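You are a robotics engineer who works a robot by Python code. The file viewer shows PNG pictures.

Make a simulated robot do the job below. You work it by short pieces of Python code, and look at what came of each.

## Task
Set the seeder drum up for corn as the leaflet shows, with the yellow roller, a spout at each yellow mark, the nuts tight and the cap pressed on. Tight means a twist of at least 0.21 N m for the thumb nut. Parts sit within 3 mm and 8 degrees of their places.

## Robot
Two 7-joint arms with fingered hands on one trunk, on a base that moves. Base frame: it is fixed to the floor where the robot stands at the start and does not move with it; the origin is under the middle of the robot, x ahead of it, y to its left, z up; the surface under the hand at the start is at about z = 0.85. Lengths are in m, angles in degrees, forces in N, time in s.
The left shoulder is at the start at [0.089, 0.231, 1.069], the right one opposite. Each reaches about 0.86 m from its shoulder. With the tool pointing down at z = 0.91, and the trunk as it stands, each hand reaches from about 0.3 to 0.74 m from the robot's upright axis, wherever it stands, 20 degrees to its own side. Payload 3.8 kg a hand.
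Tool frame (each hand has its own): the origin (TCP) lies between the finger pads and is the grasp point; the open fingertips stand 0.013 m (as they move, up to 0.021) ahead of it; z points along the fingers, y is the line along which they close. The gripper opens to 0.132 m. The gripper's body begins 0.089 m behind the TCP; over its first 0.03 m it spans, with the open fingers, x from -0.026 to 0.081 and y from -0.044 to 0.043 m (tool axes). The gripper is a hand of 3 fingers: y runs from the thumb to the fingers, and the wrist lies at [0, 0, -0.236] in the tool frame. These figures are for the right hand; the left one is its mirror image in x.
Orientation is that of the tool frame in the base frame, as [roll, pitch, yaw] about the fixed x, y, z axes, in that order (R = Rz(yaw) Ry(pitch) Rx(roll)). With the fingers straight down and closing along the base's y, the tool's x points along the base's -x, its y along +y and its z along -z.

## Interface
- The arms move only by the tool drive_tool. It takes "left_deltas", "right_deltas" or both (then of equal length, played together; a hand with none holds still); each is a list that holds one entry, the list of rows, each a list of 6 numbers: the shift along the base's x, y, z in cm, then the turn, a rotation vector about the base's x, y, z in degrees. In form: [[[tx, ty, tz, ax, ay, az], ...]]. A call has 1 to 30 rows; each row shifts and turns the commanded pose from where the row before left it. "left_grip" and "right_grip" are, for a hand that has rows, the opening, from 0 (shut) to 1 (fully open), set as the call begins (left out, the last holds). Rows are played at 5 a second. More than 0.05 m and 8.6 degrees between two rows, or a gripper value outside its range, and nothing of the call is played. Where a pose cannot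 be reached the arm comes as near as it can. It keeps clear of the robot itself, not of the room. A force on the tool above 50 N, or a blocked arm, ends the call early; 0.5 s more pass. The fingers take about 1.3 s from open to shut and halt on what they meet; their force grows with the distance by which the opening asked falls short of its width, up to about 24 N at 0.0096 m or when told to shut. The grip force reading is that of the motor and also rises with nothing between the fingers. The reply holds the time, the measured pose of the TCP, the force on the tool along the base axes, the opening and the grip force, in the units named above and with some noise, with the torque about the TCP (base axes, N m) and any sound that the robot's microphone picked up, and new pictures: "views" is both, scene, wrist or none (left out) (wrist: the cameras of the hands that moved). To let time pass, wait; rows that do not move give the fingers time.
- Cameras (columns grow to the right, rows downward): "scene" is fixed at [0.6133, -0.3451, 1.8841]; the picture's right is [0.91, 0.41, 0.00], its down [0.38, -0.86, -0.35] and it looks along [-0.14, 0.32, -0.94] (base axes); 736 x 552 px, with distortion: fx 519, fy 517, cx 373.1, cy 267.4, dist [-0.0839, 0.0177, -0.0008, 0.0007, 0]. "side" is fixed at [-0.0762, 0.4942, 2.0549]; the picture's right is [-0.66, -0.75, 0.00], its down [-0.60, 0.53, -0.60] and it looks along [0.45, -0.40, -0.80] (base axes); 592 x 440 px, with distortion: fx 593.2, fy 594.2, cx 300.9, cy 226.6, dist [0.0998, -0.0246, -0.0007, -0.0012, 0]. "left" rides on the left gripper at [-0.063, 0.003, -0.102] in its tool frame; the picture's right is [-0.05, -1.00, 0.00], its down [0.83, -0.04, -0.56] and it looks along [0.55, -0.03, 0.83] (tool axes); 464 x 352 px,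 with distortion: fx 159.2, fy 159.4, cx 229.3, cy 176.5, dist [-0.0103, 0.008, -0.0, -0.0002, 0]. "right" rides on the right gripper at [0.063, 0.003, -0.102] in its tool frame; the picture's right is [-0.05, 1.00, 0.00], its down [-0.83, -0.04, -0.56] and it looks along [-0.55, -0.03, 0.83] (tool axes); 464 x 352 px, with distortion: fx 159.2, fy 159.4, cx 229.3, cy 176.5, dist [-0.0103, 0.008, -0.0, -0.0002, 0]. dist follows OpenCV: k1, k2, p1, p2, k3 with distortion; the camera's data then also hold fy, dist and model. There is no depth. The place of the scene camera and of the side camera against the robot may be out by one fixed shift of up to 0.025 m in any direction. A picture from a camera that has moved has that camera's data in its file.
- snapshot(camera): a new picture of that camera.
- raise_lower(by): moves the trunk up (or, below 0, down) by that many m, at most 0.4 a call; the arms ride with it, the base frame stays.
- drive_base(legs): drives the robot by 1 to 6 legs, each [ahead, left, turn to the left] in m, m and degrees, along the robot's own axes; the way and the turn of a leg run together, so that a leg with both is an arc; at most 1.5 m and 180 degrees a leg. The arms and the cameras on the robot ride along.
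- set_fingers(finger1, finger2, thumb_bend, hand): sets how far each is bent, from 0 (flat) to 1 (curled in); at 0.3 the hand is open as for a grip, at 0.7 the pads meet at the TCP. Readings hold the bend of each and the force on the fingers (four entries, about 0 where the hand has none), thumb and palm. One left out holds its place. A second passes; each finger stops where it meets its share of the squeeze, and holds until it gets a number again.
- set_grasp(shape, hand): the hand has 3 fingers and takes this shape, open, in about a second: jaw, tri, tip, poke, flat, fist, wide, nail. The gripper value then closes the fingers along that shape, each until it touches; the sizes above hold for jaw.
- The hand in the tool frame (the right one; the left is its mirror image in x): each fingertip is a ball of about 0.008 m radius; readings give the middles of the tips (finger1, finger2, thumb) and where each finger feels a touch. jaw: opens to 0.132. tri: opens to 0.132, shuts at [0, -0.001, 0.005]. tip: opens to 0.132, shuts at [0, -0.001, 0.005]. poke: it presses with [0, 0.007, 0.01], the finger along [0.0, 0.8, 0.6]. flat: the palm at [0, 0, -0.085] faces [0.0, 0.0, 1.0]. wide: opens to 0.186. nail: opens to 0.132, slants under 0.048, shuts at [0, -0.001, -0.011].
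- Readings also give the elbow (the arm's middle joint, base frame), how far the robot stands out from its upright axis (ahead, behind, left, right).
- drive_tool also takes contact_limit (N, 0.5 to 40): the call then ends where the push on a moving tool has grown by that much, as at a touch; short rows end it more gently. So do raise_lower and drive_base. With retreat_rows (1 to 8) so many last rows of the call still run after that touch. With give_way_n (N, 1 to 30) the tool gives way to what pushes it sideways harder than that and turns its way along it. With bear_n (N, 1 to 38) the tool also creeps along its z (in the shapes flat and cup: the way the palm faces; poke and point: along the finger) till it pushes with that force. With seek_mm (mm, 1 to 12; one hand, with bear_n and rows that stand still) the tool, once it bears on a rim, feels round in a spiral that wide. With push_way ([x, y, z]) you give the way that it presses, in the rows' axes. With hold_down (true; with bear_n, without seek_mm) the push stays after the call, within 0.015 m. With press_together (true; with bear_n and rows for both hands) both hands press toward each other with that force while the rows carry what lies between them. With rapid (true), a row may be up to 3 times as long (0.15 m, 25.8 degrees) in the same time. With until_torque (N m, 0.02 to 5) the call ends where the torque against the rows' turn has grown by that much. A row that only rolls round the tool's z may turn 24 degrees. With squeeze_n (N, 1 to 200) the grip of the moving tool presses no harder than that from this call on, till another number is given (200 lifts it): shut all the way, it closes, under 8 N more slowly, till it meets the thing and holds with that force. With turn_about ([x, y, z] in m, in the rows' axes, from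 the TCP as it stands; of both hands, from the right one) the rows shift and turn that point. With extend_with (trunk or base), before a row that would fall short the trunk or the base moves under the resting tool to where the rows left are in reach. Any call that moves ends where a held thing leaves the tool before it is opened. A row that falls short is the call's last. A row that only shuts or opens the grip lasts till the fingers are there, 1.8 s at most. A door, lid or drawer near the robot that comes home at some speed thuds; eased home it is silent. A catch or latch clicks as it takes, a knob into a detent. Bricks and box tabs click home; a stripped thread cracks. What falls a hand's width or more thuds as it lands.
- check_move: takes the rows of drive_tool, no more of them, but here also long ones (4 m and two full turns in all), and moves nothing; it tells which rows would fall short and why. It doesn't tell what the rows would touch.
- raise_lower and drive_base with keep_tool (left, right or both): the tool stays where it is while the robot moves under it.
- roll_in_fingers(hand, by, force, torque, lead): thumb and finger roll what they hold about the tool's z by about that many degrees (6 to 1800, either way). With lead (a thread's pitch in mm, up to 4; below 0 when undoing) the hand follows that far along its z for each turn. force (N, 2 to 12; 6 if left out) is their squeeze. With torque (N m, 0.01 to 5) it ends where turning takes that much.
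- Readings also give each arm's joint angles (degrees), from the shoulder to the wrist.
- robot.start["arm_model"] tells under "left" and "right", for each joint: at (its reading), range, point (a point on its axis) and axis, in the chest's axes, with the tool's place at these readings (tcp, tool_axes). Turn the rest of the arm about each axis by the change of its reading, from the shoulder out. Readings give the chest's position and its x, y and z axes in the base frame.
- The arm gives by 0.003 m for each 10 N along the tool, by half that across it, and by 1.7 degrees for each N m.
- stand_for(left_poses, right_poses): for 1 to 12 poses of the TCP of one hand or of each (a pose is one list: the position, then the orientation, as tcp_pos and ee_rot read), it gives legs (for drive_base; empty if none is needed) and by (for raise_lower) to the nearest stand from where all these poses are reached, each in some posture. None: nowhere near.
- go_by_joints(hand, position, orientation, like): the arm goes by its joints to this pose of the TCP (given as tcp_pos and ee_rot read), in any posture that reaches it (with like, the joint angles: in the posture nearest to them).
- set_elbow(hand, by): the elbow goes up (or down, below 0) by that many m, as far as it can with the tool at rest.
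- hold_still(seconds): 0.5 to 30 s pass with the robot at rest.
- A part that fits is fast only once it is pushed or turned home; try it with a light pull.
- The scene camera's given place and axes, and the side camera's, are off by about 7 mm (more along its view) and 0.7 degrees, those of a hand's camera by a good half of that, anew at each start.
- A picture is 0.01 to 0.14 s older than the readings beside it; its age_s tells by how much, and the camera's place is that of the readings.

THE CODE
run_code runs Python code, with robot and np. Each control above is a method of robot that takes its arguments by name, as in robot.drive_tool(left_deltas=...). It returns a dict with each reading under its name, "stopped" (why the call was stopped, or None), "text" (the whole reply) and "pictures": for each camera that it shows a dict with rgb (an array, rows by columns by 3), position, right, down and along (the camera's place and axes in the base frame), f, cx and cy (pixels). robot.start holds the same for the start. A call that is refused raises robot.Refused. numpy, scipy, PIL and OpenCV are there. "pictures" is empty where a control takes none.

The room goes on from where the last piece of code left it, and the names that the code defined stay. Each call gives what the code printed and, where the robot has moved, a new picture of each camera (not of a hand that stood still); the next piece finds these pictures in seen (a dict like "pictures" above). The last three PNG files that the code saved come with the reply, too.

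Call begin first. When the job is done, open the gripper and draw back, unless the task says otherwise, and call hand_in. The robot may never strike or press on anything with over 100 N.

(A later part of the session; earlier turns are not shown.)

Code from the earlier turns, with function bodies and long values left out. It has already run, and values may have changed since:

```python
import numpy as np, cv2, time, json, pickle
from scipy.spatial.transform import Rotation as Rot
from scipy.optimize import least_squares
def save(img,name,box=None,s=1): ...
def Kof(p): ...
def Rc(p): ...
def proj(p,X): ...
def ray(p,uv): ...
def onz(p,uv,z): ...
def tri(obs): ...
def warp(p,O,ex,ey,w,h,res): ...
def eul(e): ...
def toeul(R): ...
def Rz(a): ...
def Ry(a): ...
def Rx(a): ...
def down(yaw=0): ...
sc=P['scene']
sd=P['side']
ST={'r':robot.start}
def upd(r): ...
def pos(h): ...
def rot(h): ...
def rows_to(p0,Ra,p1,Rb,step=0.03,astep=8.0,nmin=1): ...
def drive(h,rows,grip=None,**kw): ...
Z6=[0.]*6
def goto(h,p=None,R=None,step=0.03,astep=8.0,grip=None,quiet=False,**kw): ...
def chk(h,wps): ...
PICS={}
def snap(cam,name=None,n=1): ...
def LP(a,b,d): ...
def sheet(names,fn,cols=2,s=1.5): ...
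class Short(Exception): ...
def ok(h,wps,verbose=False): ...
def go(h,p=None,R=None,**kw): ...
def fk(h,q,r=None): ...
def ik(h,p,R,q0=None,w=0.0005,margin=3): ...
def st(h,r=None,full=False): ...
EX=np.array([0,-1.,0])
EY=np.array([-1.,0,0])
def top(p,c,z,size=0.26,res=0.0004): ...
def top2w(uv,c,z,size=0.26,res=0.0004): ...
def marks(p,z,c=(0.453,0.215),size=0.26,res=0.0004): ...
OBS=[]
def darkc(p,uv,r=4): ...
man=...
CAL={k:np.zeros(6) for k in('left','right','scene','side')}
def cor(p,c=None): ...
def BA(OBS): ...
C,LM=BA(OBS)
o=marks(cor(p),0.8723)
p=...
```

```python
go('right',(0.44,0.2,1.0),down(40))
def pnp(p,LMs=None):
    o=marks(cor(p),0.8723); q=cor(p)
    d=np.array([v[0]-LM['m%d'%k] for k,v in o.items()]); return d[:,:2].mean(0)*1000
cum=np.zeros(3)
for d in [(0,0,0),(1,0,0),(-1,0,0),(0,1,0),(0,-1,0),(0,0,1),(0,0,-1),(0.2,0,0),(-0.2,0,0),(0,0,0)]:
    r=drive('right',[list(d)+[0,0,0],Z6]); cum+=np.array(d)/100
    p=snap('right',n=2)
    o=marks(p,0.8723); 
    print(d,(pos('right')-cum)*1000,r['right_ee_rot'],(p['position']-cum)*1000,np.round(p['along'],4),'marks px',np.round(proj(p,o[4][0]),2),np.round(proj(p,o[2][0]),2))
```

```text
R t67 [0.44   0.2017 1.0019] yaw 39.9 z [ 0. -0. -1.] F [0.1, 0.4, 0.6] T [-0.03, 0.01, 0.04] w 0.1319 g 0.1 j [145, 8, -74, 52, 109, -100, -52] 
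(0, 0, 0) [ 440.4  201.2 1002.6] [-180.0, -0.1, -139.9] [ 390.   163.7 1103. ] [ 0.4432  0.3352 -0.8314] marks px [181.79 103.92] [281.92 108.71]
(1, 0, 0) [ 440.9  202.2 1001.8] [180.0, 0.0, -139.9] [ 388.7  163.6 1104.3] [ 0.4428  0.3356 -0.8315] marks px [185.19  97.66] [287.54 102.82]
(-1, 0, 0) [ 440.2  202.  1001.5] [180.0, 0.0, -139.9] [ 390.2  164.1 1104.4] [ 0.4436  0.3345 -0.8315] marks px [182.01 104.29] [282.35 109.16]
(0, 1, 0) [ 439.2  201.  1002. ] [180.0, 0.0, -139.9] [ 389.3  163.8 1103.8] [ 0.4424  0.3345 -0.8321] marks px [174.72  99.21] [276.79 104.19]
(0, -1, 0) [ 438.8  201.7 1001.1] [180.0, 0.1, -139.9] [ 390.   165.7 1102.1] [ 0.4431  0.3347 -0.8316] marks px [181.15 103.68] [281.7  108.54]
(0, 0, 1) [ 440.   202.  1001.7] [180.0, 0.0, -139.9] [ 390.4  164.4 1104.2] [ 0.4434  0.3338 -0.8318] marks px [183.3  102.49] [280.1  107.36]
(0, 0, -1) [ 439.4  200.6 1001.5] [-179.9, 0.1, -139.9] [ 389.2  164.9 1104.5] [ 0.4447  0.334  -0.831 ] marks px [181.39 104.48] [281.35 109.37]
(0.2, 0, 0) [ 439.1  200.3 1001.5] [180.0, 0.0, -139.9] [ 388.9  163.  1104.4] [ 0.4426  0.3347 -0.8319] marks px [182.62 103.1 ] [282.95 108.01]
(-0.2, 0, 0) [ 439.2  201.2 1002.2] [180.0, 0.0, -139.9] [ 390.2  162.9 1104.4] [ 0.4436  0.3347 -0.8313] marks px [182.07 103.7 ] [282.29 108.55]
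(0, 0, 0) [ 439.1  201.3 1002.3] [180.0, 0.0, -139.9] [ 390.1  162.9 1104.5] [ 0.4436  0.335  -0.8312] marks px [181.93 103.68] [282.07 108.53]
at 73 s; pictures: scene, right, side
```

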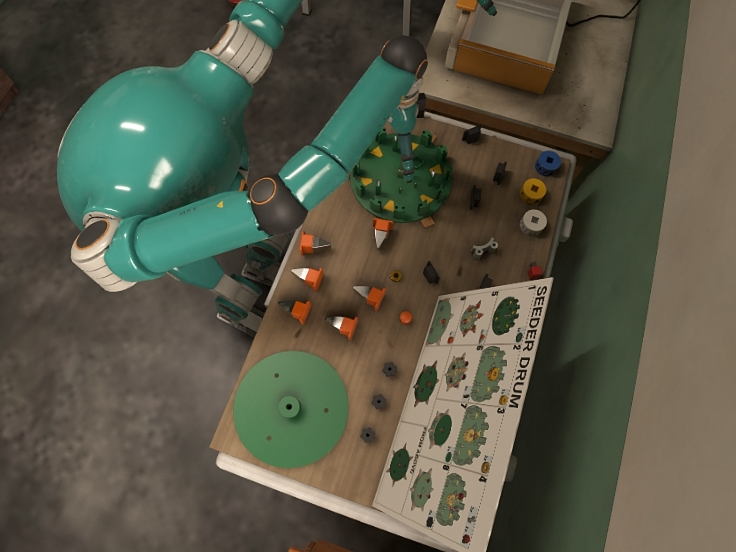

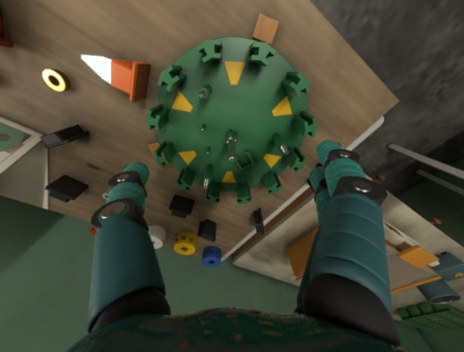

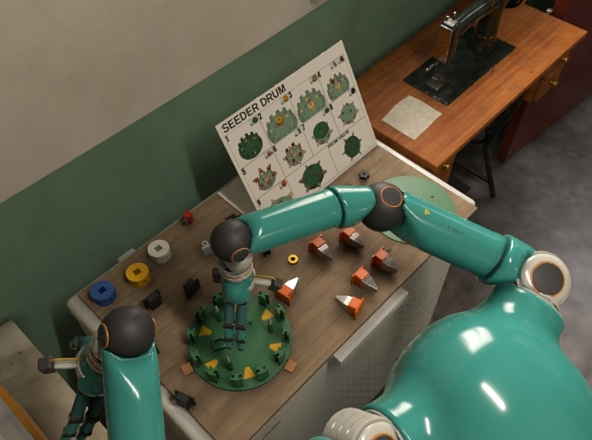

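```python
lib4 = r'''
CMD={}
def reset_cmd(h,r=None):
    r=r or ST['r']
    CMD[h]=dict(p=np.array(r[h+'_tcp_pos'],float),R=eul(r[h+'_ee_rot']),n=1.0)
def cpos(h): return CMD[h]['p'].copy()
def crot(h): return CMD[h]['R'].copy()
def yawof(R): return np.degrees(np.arctan2(-R[0,1],R[1,1]))
TRK=[]
def drive(h,rows,grip=None,free=True,**kw):
    rows=[list(map(float,x)) for x in rows]
    a={h+'_deltas':[rows]}
    if grip is not None: a[h+'_grip']=float(grip)
    a.update(kw)
    r=upd(robot.drive_tool(**a))
    c=CMD[h]
    for x in rows:
        c['p']=c['p']+np.array(x[:3])/100; c['R']=Rot.from_rotvec(x[3:],degrees=True).as_matrix()@c['R']
    e=pos(h)-c['p']; er=Rot.from_matrix(rot(h)@c['R'].T).as_rotvec()
    if r['stopped'] or 'out of reach' in r['text'] or any(k in kw for k in('bear_n','give_way_n','turn_about')) or np.linalg.norm(e)>0.008:
        reset_cmd(h)
    elif free and np.linalg.norm(r[h+'_contact_force'])<2.6 and np.abs(np.array(rows)).sum()>0.3:
        TRK.append((h,c['p'].copy(),e,er))
        c['n']=min(c['n']+1,12); c['p']=c['p']+e/c['n']; c['R']=Rot.from_rotvec(er/c['n']).as_matrix()@c['R']
    return r
def goto(h,p=None,R=None,step=0.03,astep=8.0,grip=None,quiet=False,tail=0,**kw):
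    p=cpos(h) if p is None else np.asarray(p,float); R=crot(h) if R is None else R
    rows=rows_to(cpos(h),crot(h),p,R,step,astep)+[Z6]*tail
    for i in range(0,len(rows),30):
        r=drive(h,rows[i:i+30],grip,**kw)
        if r['stopped'] or 'out of reach' in r['text']: break
    if not quiet: st(h,r)
    return r
def go(h,p=None,R=None,**kw):
    p=cpos(h) if p is None else np.asarray(p,float); R=crot(h) if R is None else R
    if not ok(h,[(p,R)]): raise Short()
    r=goto(h,p,R,**kw)
    if 'out of reach' in r['text']: st(h,r); raise Short()
    return r
MNT={'right':(np.array([0.063,0.003,-0.102]),None),'left':(np.array([-0.063,0.003,-0.102]),None)}
def snap(cam,name=None,n=3):
    ims=[]
    for i in range(n):
        r=robot.snapshot(camera=cam); p=dict(r['pictures'][cam]); ims.append(p['rgb'].astype(np.float32))
    p['rgb']=np.clip(np.mean(ims,0)+.5,0,255).astype(np.uint8)
    if cam in('left','right'):
        p['tcp']=pos(cam); p['R']=rot(cam); p['tips']=np.array(ST['r'][cam+'_fingertips']); p['cmd']=(cpos(cam),crot(cam),CMD[cam]['n']); p['q']=ST['r'][cam+'_joint angles']
    p['cam']=cam
    if name: PICS[name]=p
    return p
'''
open('lib4.py','w').write(lib4); exec(lib4)
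reset_cmd('left'); reset_cmd('right')
CMD['right']['p']=np.array([0.4396,0.2013,1.0018]); CMD['right']['n']=8
def look(h,target,dist,yaw,tilt):
    # camera looks at target from dist; tilt>0 = camera more vertical
    R=down(yaw)@Ry(tilt if h=='right' else -tilt)
    return np.asarray(target)-R@(MNT[h][0]+np.array([-0.555 if h=='right' else 0.555,0,0.832])*dist),R
c=np.array([0.4533,0.2137,0.8723])
i=0
for dist,yaw,tilt in [(0.27,40,15),(0.25,0,30),(0.35,20,10),(0.27,-40,25),(0.30,-90,15),(0.30,0,-10),(0.26,80,20),(0.33,130,5)]:
    p_,R_=look('right',c,dist,yaw,tilt); print(p_,R_[:,2])
    if ok('right',[(p_,R_)]) and p_[2]>0.985:
        go('right',p_,R_,tail=2); snap('right','C%d'%i,3); i+=1
sheet(['C%d'%k for k in range(i)],'a.png')
```

```text
[0.4153 0.1779 1.0132] [-0.1983 -0.1664 -0.9659]
R t74 [0.4165 0.177  1.0144] yaw 39.8 z [-0.2   -0.164 -0.966] F [0.4, -0.6, 0.2] T [0.03, -0.02, -0.04] w 0.1319 g 0.0 j [146, 0, -72, 35, 114, -116, -58] 
   >> left_mean force: [-0.17, -0.2, -0.06]
   >> right_mean force: [-0.19, -0.25, 0.37]
[0.4407 0.2107 1.002 ] [-0.5    0.    -0.866]
right hand would fall short: row 1 (row 1: joint 6 at its end (1 is at the shoulder); short by 0.035 m and 34.0 degrees; no clear posture reaches the last pose from here; it does with the base 0.071 m ahead and 0.071 to the left; it does with the tool turned by [26.0, 0.0, -15.0] degrees about the base axes; with extend_with the robot looks for a place from which the rows are in reach)
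[0.3637 0.1779 1.0814] [-0.1632 -0.0594 -0.9848]
R t75 [0.3644 0.1794 1.0828] yaw 19.9 z [-0.16  -0.058 -0.985] F [-0.2, -0.3, 0.3] T [-0.03, 0.02, 0.02] w 0.1319 g 0.1 j [152, 10, -69, 53, 122, -111, -25] 
   >> left_mean force: [0.12, 0.2, 0.12]
   >> right_mean force: [-0.2, 0.18, 0.08]
[0.4308 0.2287 1.0202] [-0.3237  0.2717 -0.9063]
R t77 [0.4297 0.2275 1.0195] yaw -40.0 z [-0.327  0.275 -0.904] F [0.8, -0.2, 0.4] T [0.01, -0.01, 0.01] w 0.1319 g 0.1 j [142, 10, -73, 43, 129, -94, 20] 
   >> left_mean force: [-0.08, 0.13, 0.24]
   >> right_mean force: [0.18, 0.24, -0.06]
[0.4503 0.2755 1.0417] [-0.      0.2588 -0.9659]
R t79 [0.4493 0.274  1.0403] yaw -90.1 z [ 0.     0.262 -0.965] F [0.7, -0.3, 0.3] T [-0.01, 0.0, 0.0] w 0.1319 g 0.1 j [153, 3, -83, 36, 125, -87, 69] 
   >> left_mean force: [0.14, -0.08, 0.34]
   >> right_mean force: [0.33, 0.06, 0.36]
[0.3257 0.2107 0.9997] [ 0.1736  0.     -0.9848]
R t82 [0.3249 0.2105 0.9983] yaw 0.1 z [ 0.172 -0.001 -0.985] F [0.1, -0.6, 0.4] T [0.04, 0.01, 0.01] w 0.1319 g 0.1 j [155, 11, -77, 80, 113, -90, 13] 
   >> left_mean force: [0.37, -0.27, 0.24]
   >> right_mean force: [-0.38, 0.15, -0.27]
[0.4498 0.1764 1.0075] [-0.0594 -0.3368 -0.9397]
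right hand would fall short: row 1 (row 1: joint 6 at its end (1 is at the shoulder); short by 0.015 m and 10.0 degrees; no clear posture reaches the last pose from here; it does with the base 0.071 m ahead and 0.071 to the left; it does with the tool turned by [-5.0, -28.0, 10.0] degrees about the base axes; with extend_with the robot looks for a place from which the rows are in reach)
[0.5229 0.1355 1.0547] [ 0.056  -0.0668 -0.9962]
R t86 [0.5242 0.136  1.0542] yaw 129.7 z [ 0.056 -0.067 -0.996] F [0.1, 0.4, 1.1] T [-0.02, 0.02, 0.0] w 0.1319 g 0.0 j [147, 8, -70, 32, 98, -111, -161] 
   >> left_mean force: [-0.3, -0.02, 0.15]
   >> right_mean force: [0.49, -0.19, 0.27]
at 86 s; pictures: scene, right, side, a.png
```

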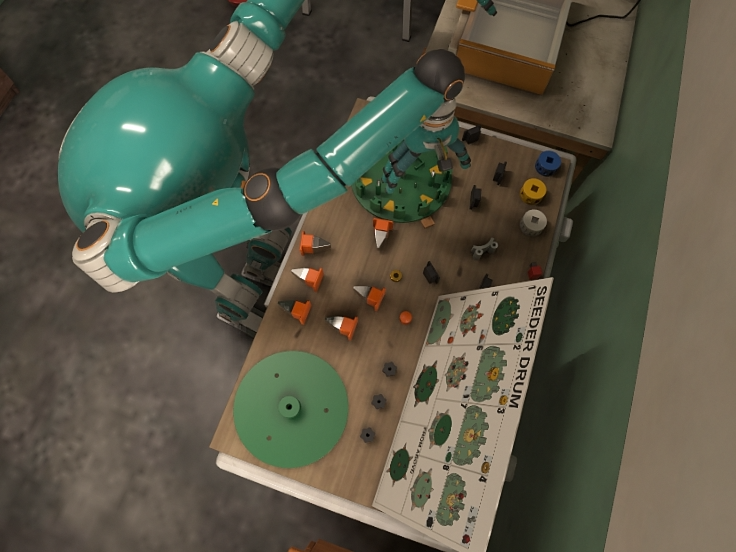

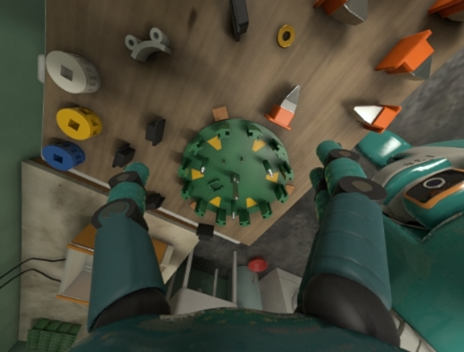

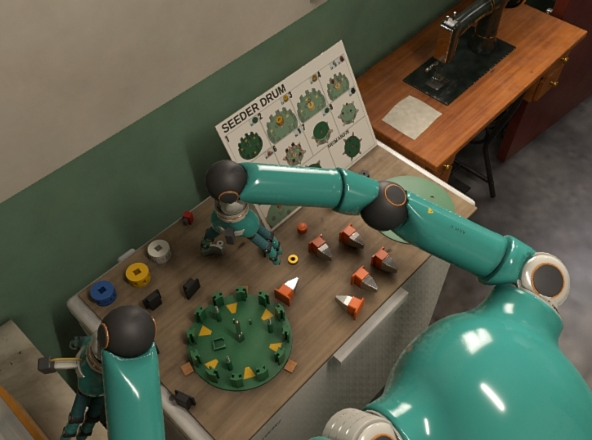

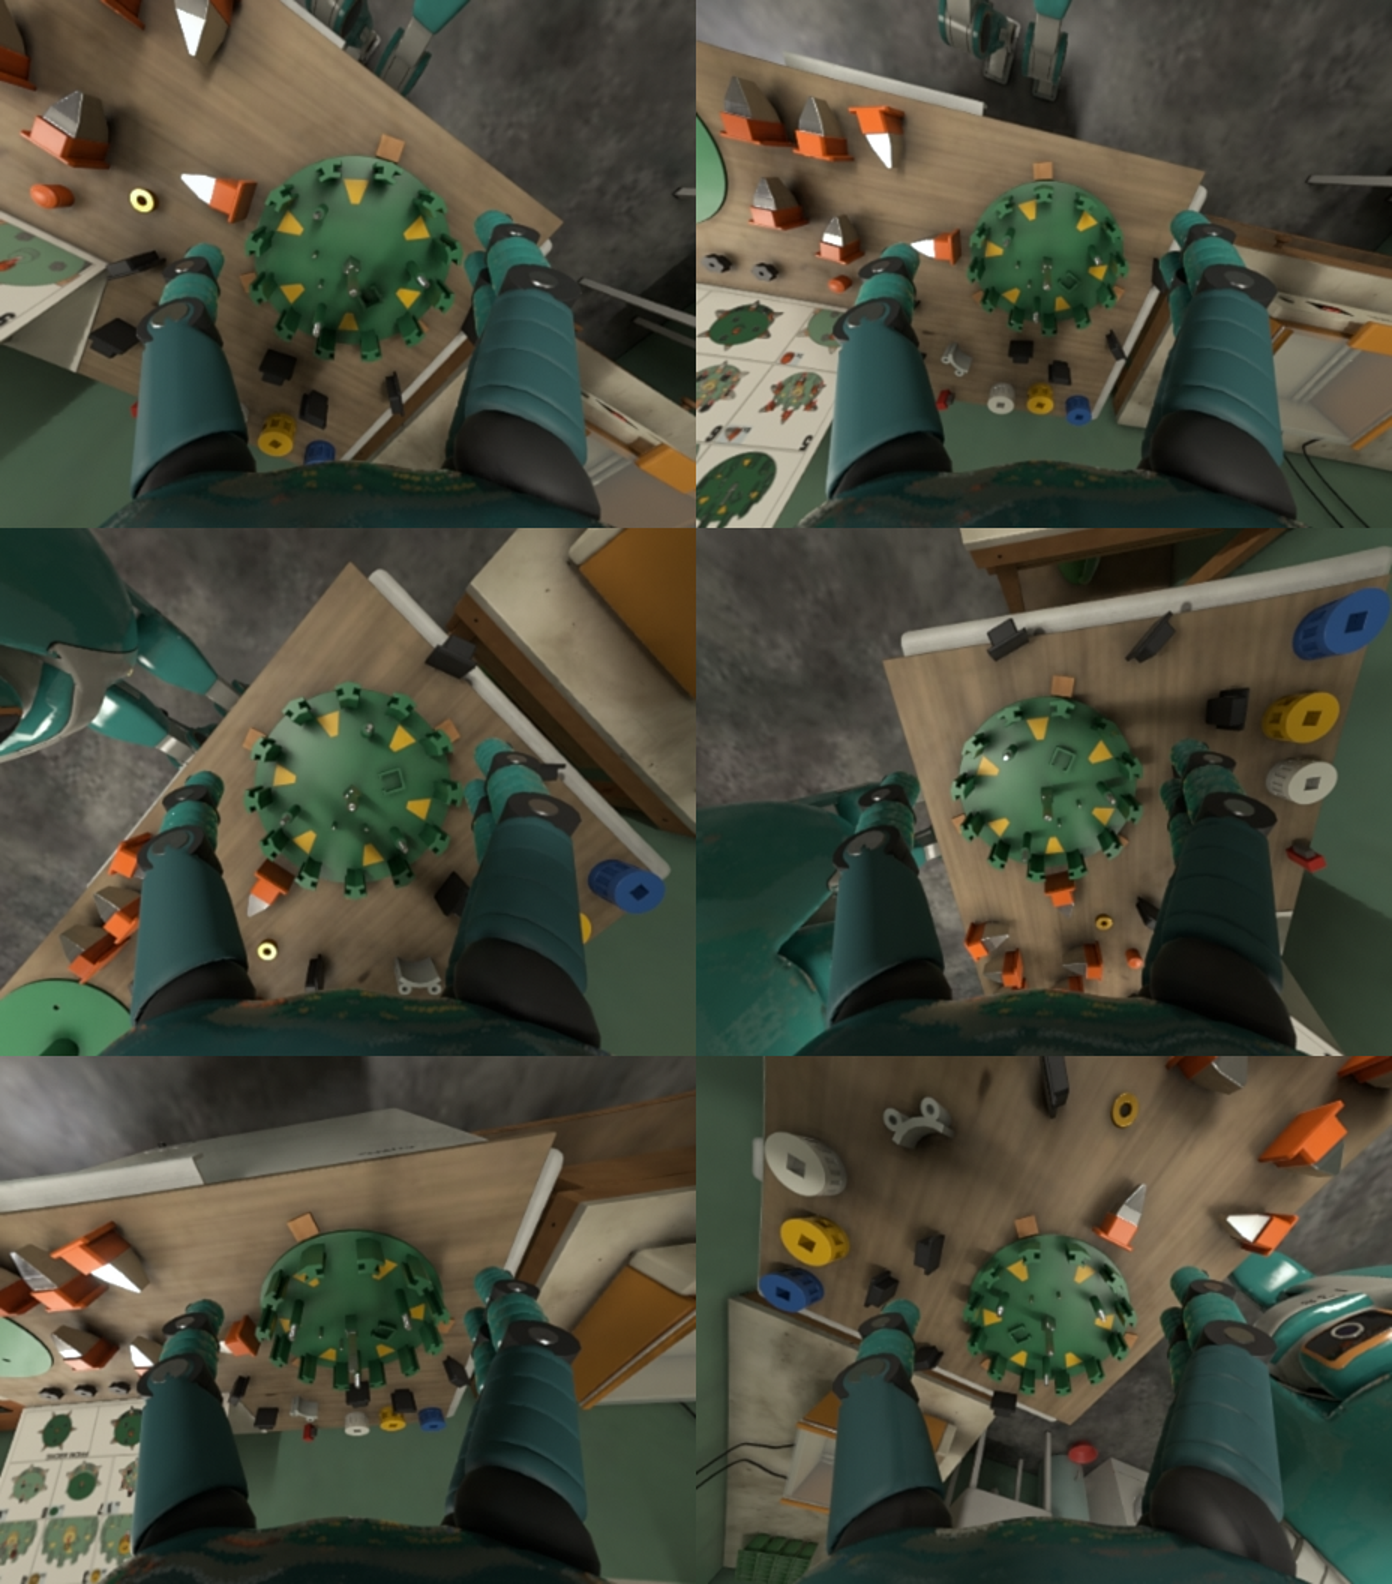

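```python
_st=st
def st(h,r=None,full=False):
    r=r or ST['r']; r2=dict(r); r2['text']='\n'.join(l for l in r['text'].split('\n') if 'mean force' not in l)
    if h+'_mean force' in r: r2[h+'_contact_force']=r[h+'_mean force']
    _st(h,r2,full)
go('right',(0.48,0.05,1.04),down(60))
RPARK=(np.array([0.42,-0.30,1.04]),down(0))
go('right',*RPARK)
go('left',(0.46,0.38,1.08),Rx(10)@Ry(-10)@down(60))
i=0
for dist,yaw,tilt in [(0.27,60,20),(0.33,20,10),(0.26,-30,30),(0.30,-90,10),(0.28,40,-10),(0.26,110,25),(0.33,170,5),(0.26,190,20)]:
    p_,R_=look('left',c,dist,yaw,tilt); print(p_,R_[:,2])
    if ok('left',[(p_,R_)]) and p_[2]>0.985:
        go('left',p_,R_,tail=2); snap('left','E%d'%i,3); i+=1
nE=i
sheet(['E%d'%k for k in range(i)],'a.png',s=1.2)
```

```text
R t89 [0.4801 0.0493 1.0391] yaw 60.0 z [-0.003 -0.005 -1.   ] F [0.4, -0.2, 0.4] T [0.05, 0.01, -0.02] w 0.1319 g 0.0 j [144, 35, -75, 76, 114, -102, -74] 
R t92 [ 0.4195 -0.3011  1.039 ] yaw -0.4 z [-0. -0. -1.] F [0.5, -0.2, 0.7] T [0.02, 0.0, -0.01] w 0.1319 g 0.1 j [140, 95, -78, 112, 119, -107, -38] 
L t93 [0.4589 0.3803 1.081 ] yaw 59.0 z [ 0.168  0.17  -0.971] F [0.0, 1.0, -0.3] T [-0.03, -0.03, 0.01] w 0.1318 g 0.2 j [148, 98, -83, 105, -76, 112, 8] 
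[0.4757 0.2466 1.0172] [ 0.171   0.2962 -0.9397]
L t95 [0.4741 0.2481 1.0176] yaw 60.4 z [ 0.173  0.295 -0.94 ] F [0.49, -0.14, -0.17] T [0.0, 0.01, 0.01] w 0.1318 g 0.1 j [144, 78, -86, 114, -77, 106, 35] 
[0.5374 0.2411 1.0631] [ 0.1632  0.0594 -0.9848]
L t96 [0.5374 0.2418 1.0624] yaw 20.2 z [ 0.165  0.061 -0.985] F [0.05, -0.44, 0.3] T [0.0, 0.04, -0.01] w 0.1318 g 0.0 j [142, 76, -81, 93, -74, 103, -20] 
[0.4633 0.2045 1.012 ] [ 0.433 -0.25  -0.866]
L t98 [0.4625 0.2033 1.0095] yaw -30.2 z [ 0.432 -0.248 -0.867] F [-0.3, -0.51, -0.42] T [-0.03, 0.0, 0.02] w 0.1318 g 0.1 j [132, 99, -72, 131, -77, 73, -54] 
[0.4503 0.1374 1.0356] [ 0.     -0.1736 -0.9848]
L t101 [0.4498 0.1368 1.0342] yaw -90.0 z [-0.003 -0.172 -0.985] F [-0.14, -0.36, 0.06] T [-0.01, 0.04, 0.01] w 0.1318 g 0.0 j [136, 74, -72, 107, -59, 95, -112] 
[0.5424 0.2845 0.9852] [-0.133  -0.1116 -0.9848]
L t105 [0.5414 0.2839 0.9831] yaw 40.0 z [-0.134 -0.113 -0.985] F [0.15, 0.2, 0.31] T [0.01, -0.04, 0.02] w 0.1318 g 0.1 j [136, 77, -92, 81, -60, 100, -16] 
[0.4474 0.2386 1.0103] [-0.1445  0.3971 -0.9063]
L t107 [0.4468 0.2389 1.0101] yaw 109.9 z [-0.142  0.396 -0.907] F [-0.46, -0.11, 0.12] T [0.0, -0.03, 0.01] w 0.1318 g 0.0 j [153, 68, -104, 104, -62, 109, 80] 
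[0.3508 0.2348 1.0547] [-0.0858  0.0151 -0.9962]
L t109 [0.3517 0.2326 1.0533] yaw 170.1 z [-0.089  0.016 -0.996] F [-0.25, 0.1, 0.16] T [-0.01, 0.01, 0.03] w 0.1318 g 0.1 j [159, 90, -92, 120, -48, 104, 146] 
[0.416  0.2102 1.0075] [-0.3368 -0.0594 -0.9397]
L t111 [0.4143 0.2126 1.007 ] yaw -170.0 z [-0.342 -0.06  -0.938] F [0.14, -0.03, -0.02] T [0.01, -0.02, 0.02] w 0.1318 g 0.2 j [147, 78, -98, 102, -45, 101, 154]
at 111 s; pictures: scene, right, left, side, a.png
```

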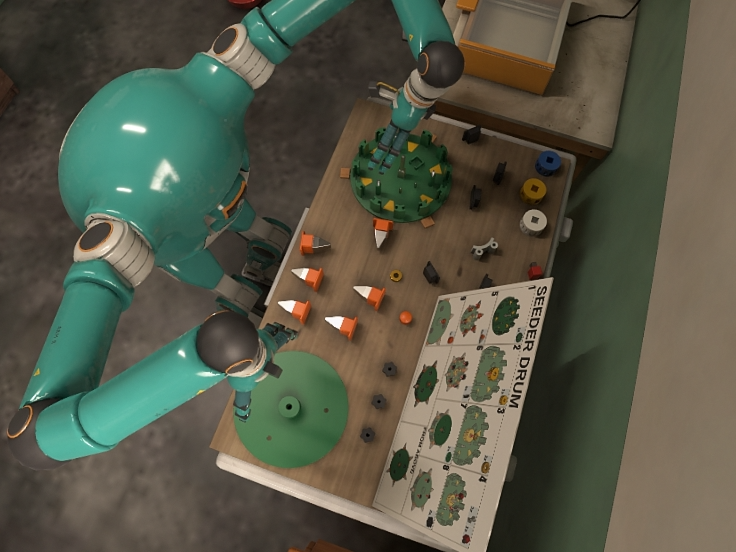

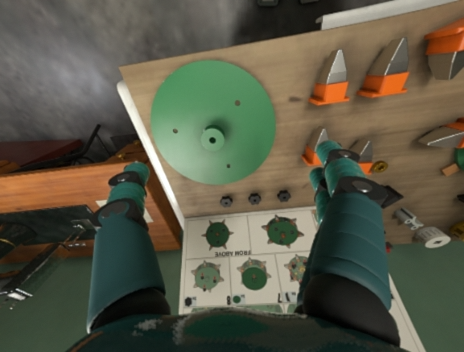

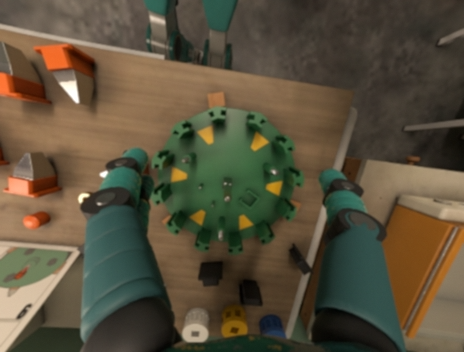

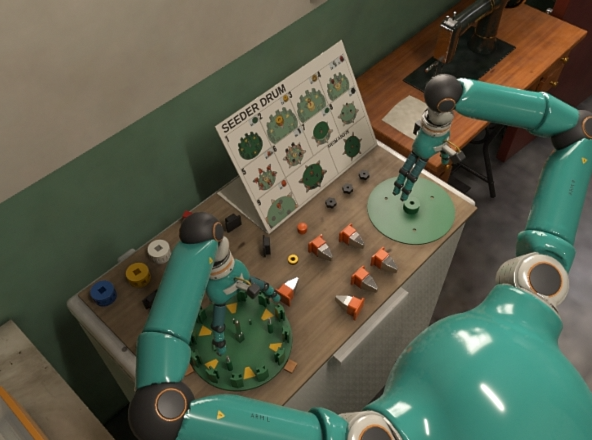

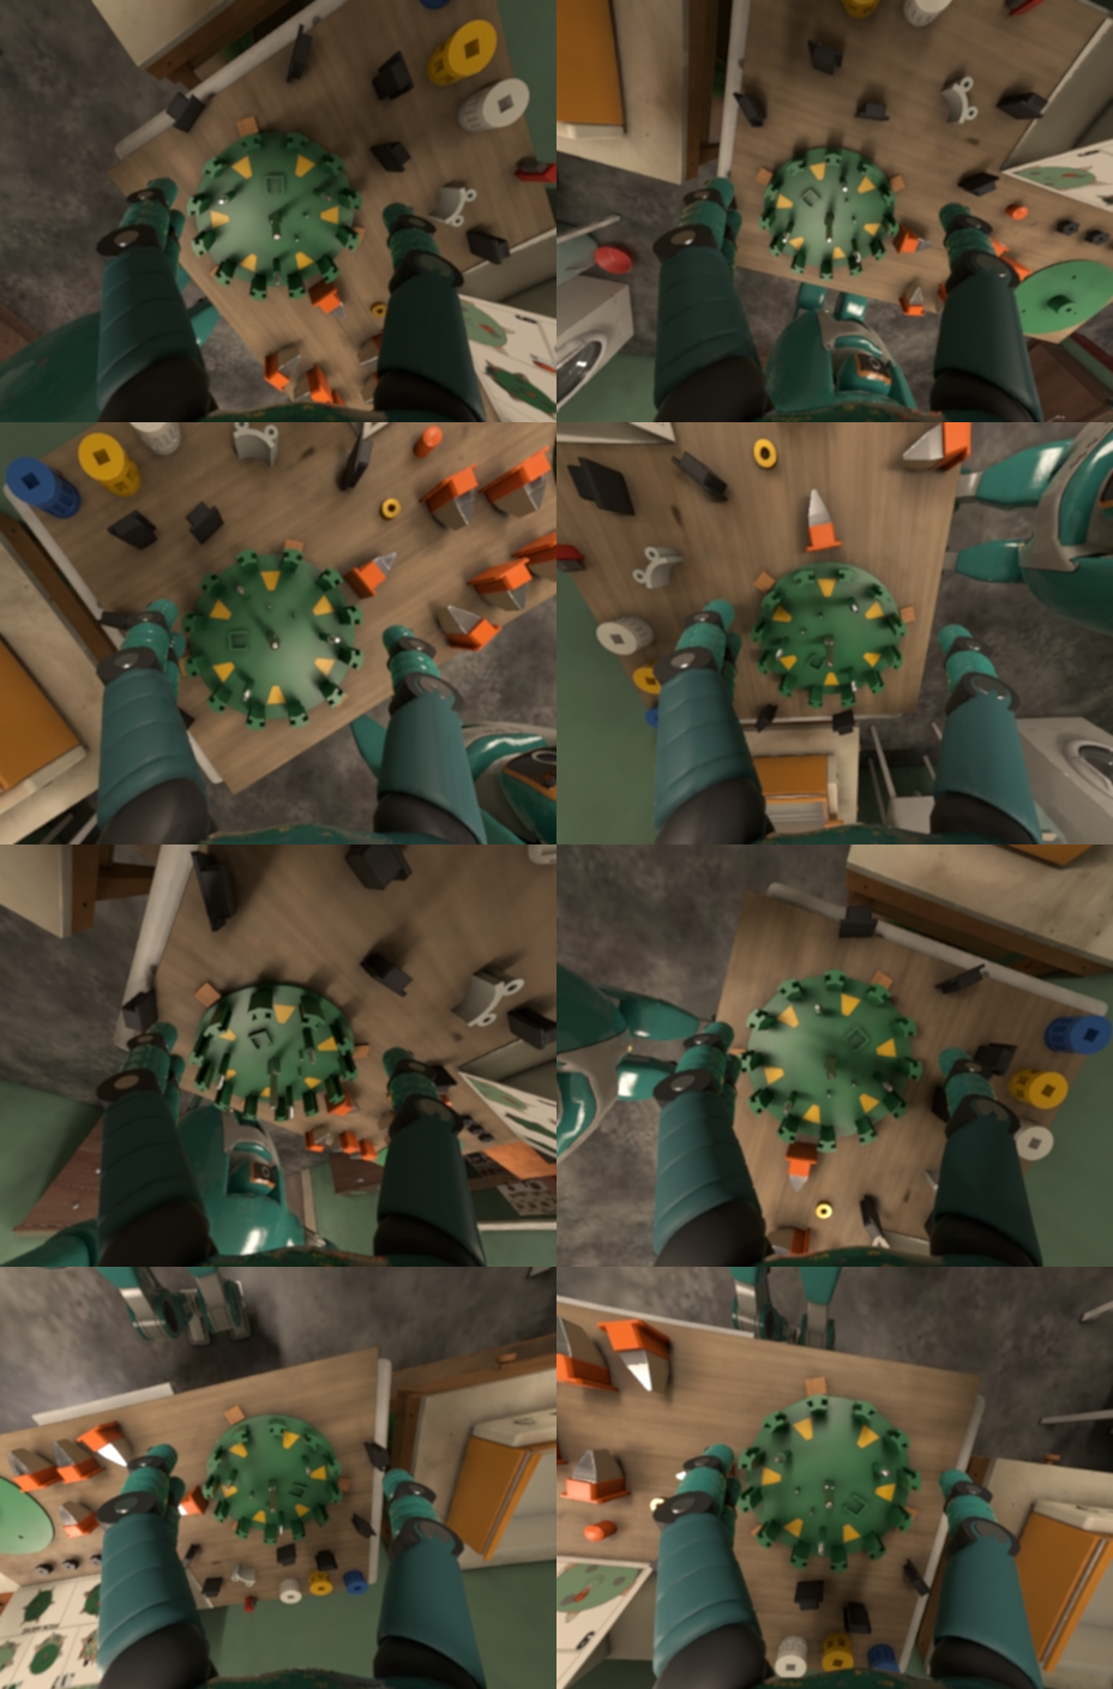

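```python
lib5 = r'''
def nomR(h):
    s=1 if h=='right' else -1
    al=np.array([-0.5542*s,-0.0287,0.8319]); ri=np.array([-0.0520,0.9986*s,0.0]); al/=np.linalg.norm(al); ri-=al*(al@ri); ri/=np.linalg.norm(ri)
    return np.array([ri,np.cross(al,ri),al]).T
def toolpose(p):
    h=p['cam']; R1=p['R']; R2=Rc(p)@nomR(h).T
    Rm=Rot.from_matrix([R1,R2]).mean().as_matrix()
    t=[p['tcp'],np.array(p['position'])-Rm@MNT[h][0]]; w=[1,1]
    if 'cmd' in p and np.linalg.norm(p['cmd'][0]-np.mean(t,0))<0.0035:
        t.append(p['cmd'][0]); w.append(1/(1/p['cmd'][2]+0.35)-0.7)
    return np.average(t,0,weights=w),Rm
def mkcam(p,t,R,c=None):
    h=p['cam']; c=CAL[h] if c is None else c
    Rn=nomR(h); q=dict(p)
    q['position']=t+R@(MNT[h][0]+Rn@c[:3]); R2=R@Rn@Rot.from_rotvec(c[3:]).as_matrix()
    q['right'],q['down'],q['along']=R2.T; q['T']=(t,R); return q
def cor(p,c=None,d=None):
    if p['cam'] in MNT:
        if 'T0' not in p: p['T0']=toolpose(p)
        t,R=p['T0']
        d=p.get('d') if d is None else d
        if d is not None: t=t+d[:3]; R=Rot.from_rotvec(d[3:]).as_matrix()@R
        return mkcam(p,t,R,c)
    c=CAL[p['cam']] if c is None else c
    R=Rc(p); q=dict(p); q['position']=np.array(p['position'])+R@c[:3]; R2=R@Rot.from_rotvec(c[3:]).as_matrix()
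    q['right'],q['down'],q['along']=R2.T; return q
def CP(n): return cor(PICS[n])
def grid(ims,fn,cols=3,s=1,labels=None):
    ims=[np.ascontiguousarray(i) for i in ims]
    if labels:
        for im,l in zip(ims,labels): cv2.putText(im,str(l),(3,14),0,0.5,(255,255,0),1)
    while len(ims)%cols: ims.append(np.zeros_like(ims[0]))
    save(np.vstack([np.hstack(ims[i:i+cols]) for i in range(0,len(ims),cols)]),fn,s=s)
'''
open('lib5.py','w').write(lib5); exec(lib5)
HN=['A%d'%i for i in range(8)]+['B%d'%i for i in range(6)]+['C%d'%i for i in range(6)]+['E%d'%i for i in range(8)]
Y,e=tri([(CP('C5'),((810-696)/1.5,(1239-1056)/1.5)),(CP('C3'),((1312-696)/1.5,(719-528)/1.5)),(CP('B4'),(63/1.5,(1319-1056)/1.5)),(CP('S0'),(535,188.5))]);print(Y,e)
B_,e=tri([(CP('C5'),((783-696)/1.5,(1294-1056)/1.5)),(CP('C3'),((1355-696)/1.5,(622-528)/1.5)),(CP('S0'),(549.5,159.5))]);print(B_,e)
W_,e=tri([(CP('C5'),((796-696)/1.5,(1164-1056)/1.5)),(CP('C3'),((1314-696)/1.5,(784-528)/1.5)),(CP('S0'),(535,219.5))]);print(W_,e)
N_,e=tri([(CP('C5'),((1125-696)/1.5,(1110-1056)/1.5)),(CP('C0'),(142/1.5,200/1.5)),(CP('S0'),(396,275.5))]);print(N_,e)
for X,f in [(Y,'a.png'),(N_,'b.png')]:
    ns=HN+['S0','D1']
    grid([top(CP(n),X,X[2],0.07,0.0004) for n in ns],f,6,1.2,ns)
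```

```text
[0.7342 0.2891 0.8918] [2.171138496843441, 0.5143563233464855, 0.7830124164104976, 0.9416391441137497]
[0.7421 0.3732 0.8943] [1.3151833553282688, 3.2617582264357385, 0.49198607074959605]
[0.7562 0.2172 0.895 ] [1.9712309451365637, 0.876240600623978, 0.5380714834550875]
[ 0.5335 -0.0066  0.8718] [1.5554837996262465, 0.454569141415456, 0.6378318488965597]
at 111 s; pictures: a.png, b.png
```

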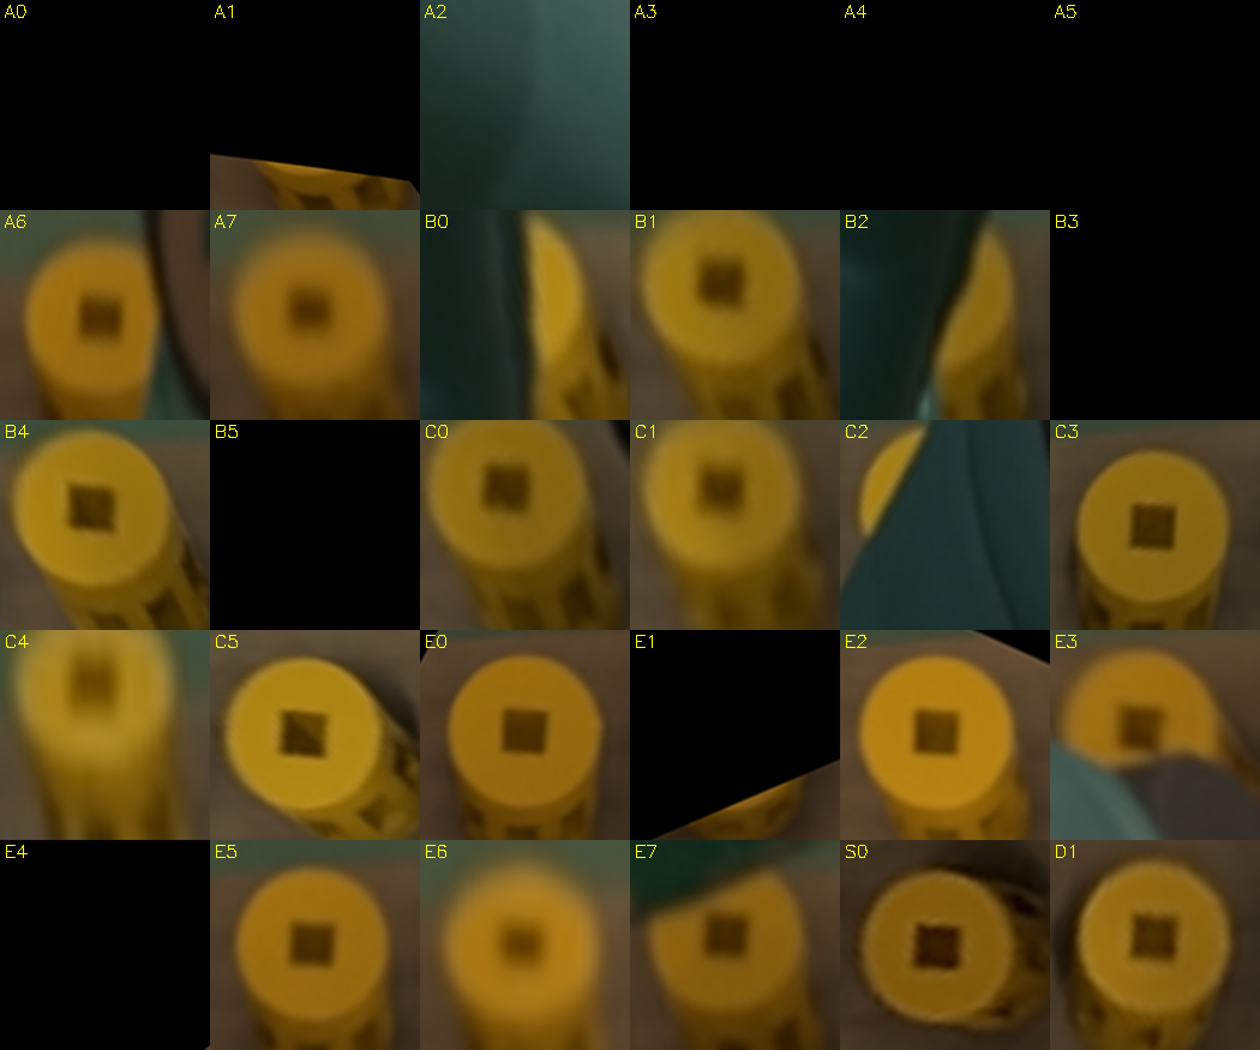

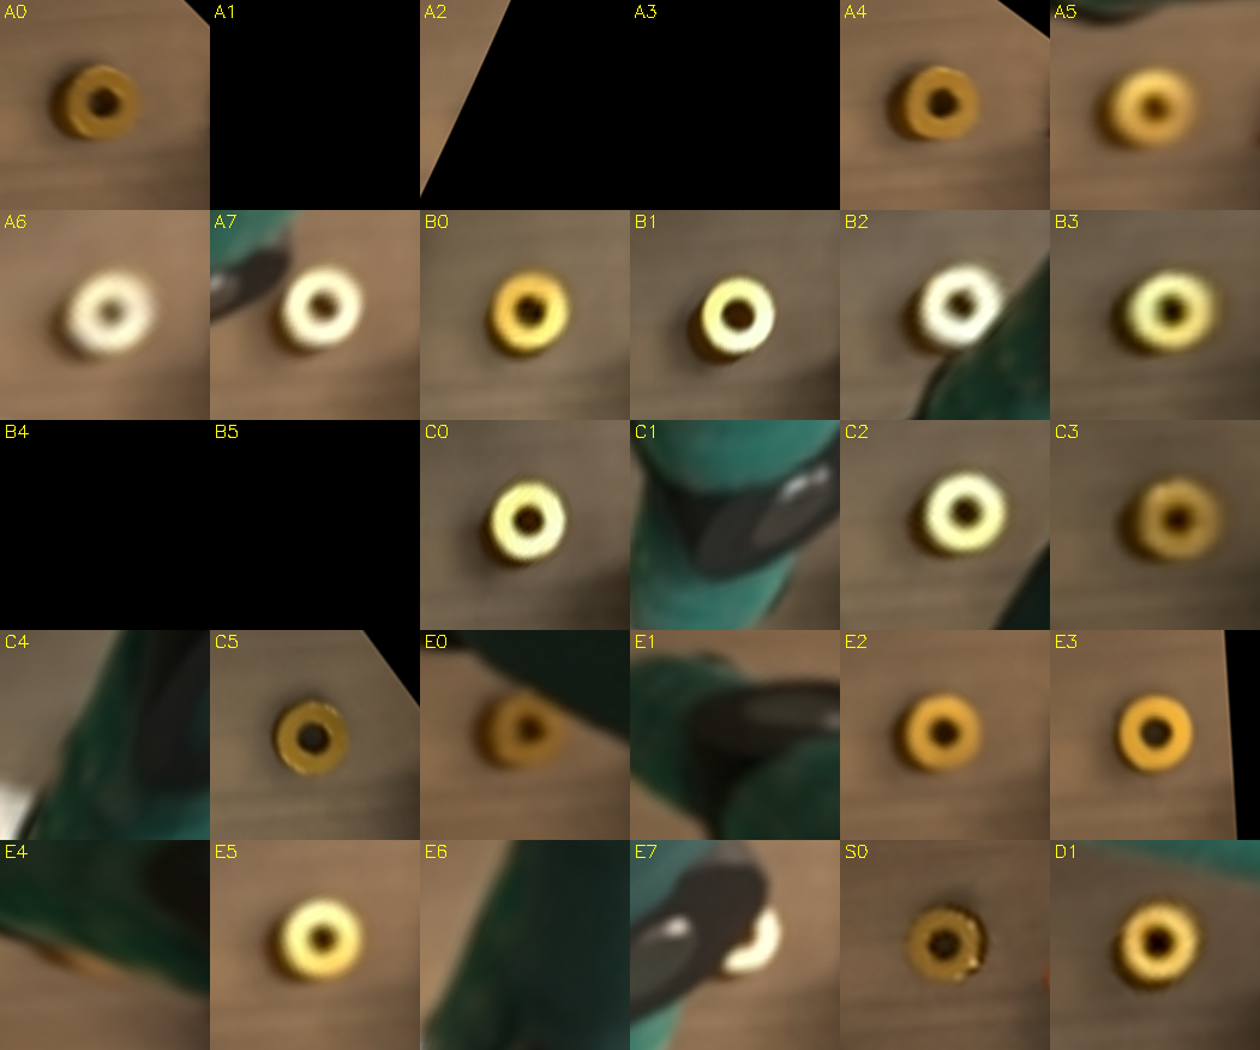

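```python
lib6 = r'''
def hole(p,X,rin,rout,search=0.009,res=0.0004):
    size=2*(search+rout+0.002)
    im=top(p,X,X[2],size,res).astype(np.float32); g=im.max(2)
    n=g.shape[0]; k=int(rout/res); yy,xx=np.mgrid[-k:k+1,-k:k+1]; d=np.hypot(xx,yy)*res
    ker=((d>rin*1.25)&(d<=rout)).astype(np.float32); ker/=ker.sum(); k2=(d<rin*0.8).astype(np.float32); k2/=k2.sum()
    a=cv2.filter2D(g,-1,ker); b=cv2.filter2D(g,-1,k2); sd=np.sqrt(np.maximum(cv2.filter2D(g*g,-1,ker)-a*a,0))
    s=(a-b-sd)/(a+10)
    YY,XX=np.mgrid[:n,:n]; s[np.hypot(XX-(n-1)/2,YY-(n-1)/2)*res>search]=-9
    v,u=np.unravel_index(s.argmax(),s.shape); sc_=s.max(); hi,lo=a[v,u],b[v,u]
    for it in range(3):
        m=np.hypot(XX-u,YY-v)*res<(rin*1.25+rout)/2
        w=np.clip(((hi-g)/(hi-lo+1e-6)-0.3)/0.4,0,1)*m
        if w.sum()<1: return None,-9
        u=(w*XX).sum()/w.sum(); v=(w*YY).sum()/w.sum()
    return top2w([u,v],X,X[2],size,res),sc_
def inview(p,X,m=8):
    c=(np.asarray(X)-p['position'])@Rc(p)
    if c[2]<0.02 or np.hypot(c[0],c[1])/c[2]>1.8: return False
    uv=proj(p,X); H,W=p['rgb'].shape[:2]; return m<uv[0]<W-m and m<uv[1]<H-m
'''
open('lib6.py','w').write(lib6); exec(lib6)
RN=['R%d'%i for i in range(6)]+['L1']
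def collect(names,LMs):
    O=[]
    for n in names:
        p=CP(n)
        o=marks(p,LMs['m0'][2]) if n not in RN else {}
        for k,v in o.items():
            if 405<v[1]<455 or (n in('S0','D1') and 405<v[1]): O.append((n,'m%d'%k,proj(p,v[0])))
        for k,(ri,ro) in {'Y':(.0085,.02),'W':(.0085,.02),'Bl':(.0085,.02),'N':(.0045,.0095),'hA':(.004,.011),'hB':(.004,.011),'hC':(.004,.011),'kn':(.005,.014),'n1':(.003,.008),'n2':(.003,.008),'n3':(.003,.008)}.items():
            if not inview(p,LMs[k],14): continue
            if p['cam'] in MNT and np.linalg.norm(LMs[k]-p['position'])>0.40: continue
            X,s=hole(p,LMs[k],ri,ro,0.008 if k[0]!='n' else 0.005)
            if s>0.2: O.append((n,k,proj(p,X)))
    return O
def BA2(O,LM0):
    names=sorted({o[1] for o in O}); cams=list(CAL); pn=sorted({o[0] for o in O}); hp=[n for n in pn if PICS[n]['cam'] in MNT]
    by={n:([names.index(o[1]) for o in O if o[0]==n],np.array([o[2] for o in O if o[0]==n])) for n in pn}
    nl=len(names)*3
    def f(x,full=False):
        C={c:x[6*i:6*i+6] for i,c in enumerate(cams)}; X=x[24:24+nl].reshape(-1,3); D=dict(zip(hp,x[24+nl:].reshape(-1,6)))
        rs={n:proj(cor(PICS[n],C[PICS[n]['cam']],D.get(n)),X[by[n][0]])-by[n][1] for n in pn}
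        if full: return rs,C,X,D
        r=np.concatenate([v.ravel() for v in rs.values()])/0.15
        r=np.sign(r)*np.sqrt(2*4*np.log1p(r*r/8))
        pr=[np.r_[C[c][:3]/(0.005 if c in('left','right') else 0.02),C[c][3:]/0.015] for c in cams]
        pd=[np.r_[d[:3]/0.0005,d[3:]/0.0007] for d in D.values()]
        return np.r_[r,np.concatenate(pr),np.concatenate(pd)]
    x0=np.r_[np.concatenate([CAL[c] for c in cams]),np.concatenate([LM0[k] for k in names]),np.concatenate([PICS[n].get('d',np.zeros(6)) for n in hp])]
    s=least_squares(f,x0,x_scale=0.001,max_nfev=25)
    rs,C,X,D=f(s.x,True); cov=np.sqrt(np.diag(np.linalg.inv(s.jac.T@s.jac)))
    for i,c in enumerate(cams): print(c,(C[c][:3]*1000).round(1),np.degrees(C[c][3:]).round(2),'+-',(cov[6*i:6*i+3]*1e3).round(2),np.degrees(cov[6*i+3:6*i+6]).round(2))
    al=np.concatenate(list(rs.values())); print('n',len(al),'median',np.median(np.abs(al)),'>1px',(np.abs(al).max(1)>1).sum(),'pose rms',np.array(list(D.values())).std(0)*1e3)
    CAL.update(C)
    for n,d in D.items(): PICS[n]['d']=d
    return dict(zip(names,X))
LM.update(Y=Y,W=W_,Bl=B_,N=N_)
for it in range(2):
    t0=time.time(); O=collect(HN+RN+['S0','D1'],LM); LM.update(BA2(O,LM)); print(time.time()-t0)
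for k,v in LM.items(): print(k,v,sum(o[1]==k for o in O))
```

```text
left [-5.5 -4.7 -0.3] [0.39 0.13 0.24] +- [0.21 0.35 0.49] [0.05 0.03 0.04]
right [ 0.4 -1.  -2.9] [-0.56 -0.04 -0.11] +- [0.25 0.36 0.47] [0.05 0.04 0.04]
scene [ 8.8 10.2  5.5] [-0.21  0.51  0.35] +- [2.48 2.33 1.07] [0.12 0.13 0.05]
side [-3.5  1.8 12.8] [-0.24 -0.06  0.48] +- [2.21 3.76 1.2 ] [0.15 0.09 0.06]
n 212 median 0.052548830434375304 >1px 1 pose rms [0.4431 0.3111 0.3485 0.1775 0.2208 0.3431]
136.13471150398254
left [-5.6 -4.9 -0.3] [0.38 0.13 0.24] +- [0.21 0.35 0.49] [0.05 0.03 0.04]
right [ 0.5 -1.  -2.9] [-0.57 -0.06 -0.12] +- [0.23 0.36 0.47] [0.05 0.04 0.04]
scene [ 8.4 10.1  5.7] [-0.22  0.53  0.35] +- [2.15 2.17 1.04] [0.11 0.11 0.05]
side [-3.6  2.  12.7] [-0.23 -0.06  0.47] +- [2.17 3.76 1.19] [0.15 0.09 0.06]
n 219 median 0.051241749878450094 >1px 1 pose rms [0.4463 0.3228 0.356  0.1695 0.2181 0.3576]
137.0393168926239
hA [ 0.5167 -0.3095  0.8668] 7
hB [ 0.4009 -0.2885  0.8669] 6
hC [ 0.4406 -0.3992  0.867 ] 4
kn [ 0.4527 -0.3325  0.8884] 4
m0 [0.5188 0.2591 0.8705] 26
m1 [0.4466 0.2934 0.8708] 23
m2 [0.3813 0.2483 0.8702] 22
m3 [0.3877 0.1679 0.8702] 16
m4 [0.4596 0.1342 0.8706] 24
m5 [0.5254 0.1794 0.8706] 26
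n1 [ 0.5964 -0.1905  0.8786] 8
n2 [ 0.6016 -0.2553  0.8786] 7
n3 [ 0.6069 -0.3198  0.8785] 7
Y [0.733  0.2894 0.8925] 8
W [0.7559 0.2169 0.8925] 4
Bl [0.7431 0.3723 0.8927] 4
N [ 0.5333 -0.0075  0.8713] 23
at 111 s; pictures: none, as the robot has not moved
```

```python
M=np.array([LM['m%d'%k] for k in range(6)]); DC=M.mean(0); 
ang=np.degrees(np.arctan2(M[:,1]-DC[1],M[:,0]-DC[0]))%360-60*np.arange(6); print(DC,ang,np.linalg.norm(M[:,:2]-DC[:2],axis=1)); A0=ang.mean()
pickle.dump((PICS,CAL,LM),open('state.pkl','wb'))
def U(a): return np.array([np.cos(np.radians(a)),np.sin(np.radians(a)),0])
def slotview(p,k,z,r0=0.10,w=0.09,h=0.05,res=0.0002):
    a=A0+30*k; return warp(p,np.r_[DC[:2],z]+U(a)*r0,U(a-90),-U(a),int(w/res),int(h/res),res)
BN=['B1','B2','B3','B4','B5','C0','C2','C3']
res=[]
ims=[];labs=[]
for z in np.arange(0.902,0.922,0.002):
    st_=[]
    for n in BN:
        p=CP(n)
        for k in range(12):
            X=np.r_[DC[:2],z]+U(A0+30*k)*0.1
            if inview(p,X,35) and np.linalg.norm(X-p['position'])<0.235: st_.append(slotview(p,k,z))
    m=np.median(st_,0); ims.append(np.clip(m*1.8,0,255).astype(np.uint8)); labs.append('%.3f n%d sh %.2f'%(z,len(st_),np.mean(np.gradient(m[...,1])[0]**2+np.gradient(m[...,1])[1]**2)))
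grid(ims,'a.png',3,1,labs)
```

```text
[0.4532 0.2137 0.8705] [34.707  34.7901 34.34   34.9403 34.5588 34.5552] [0.0798 0.0799 0.0798 0.0799 0.0798 0.0799]
at 111 s; pictures: a.png
```

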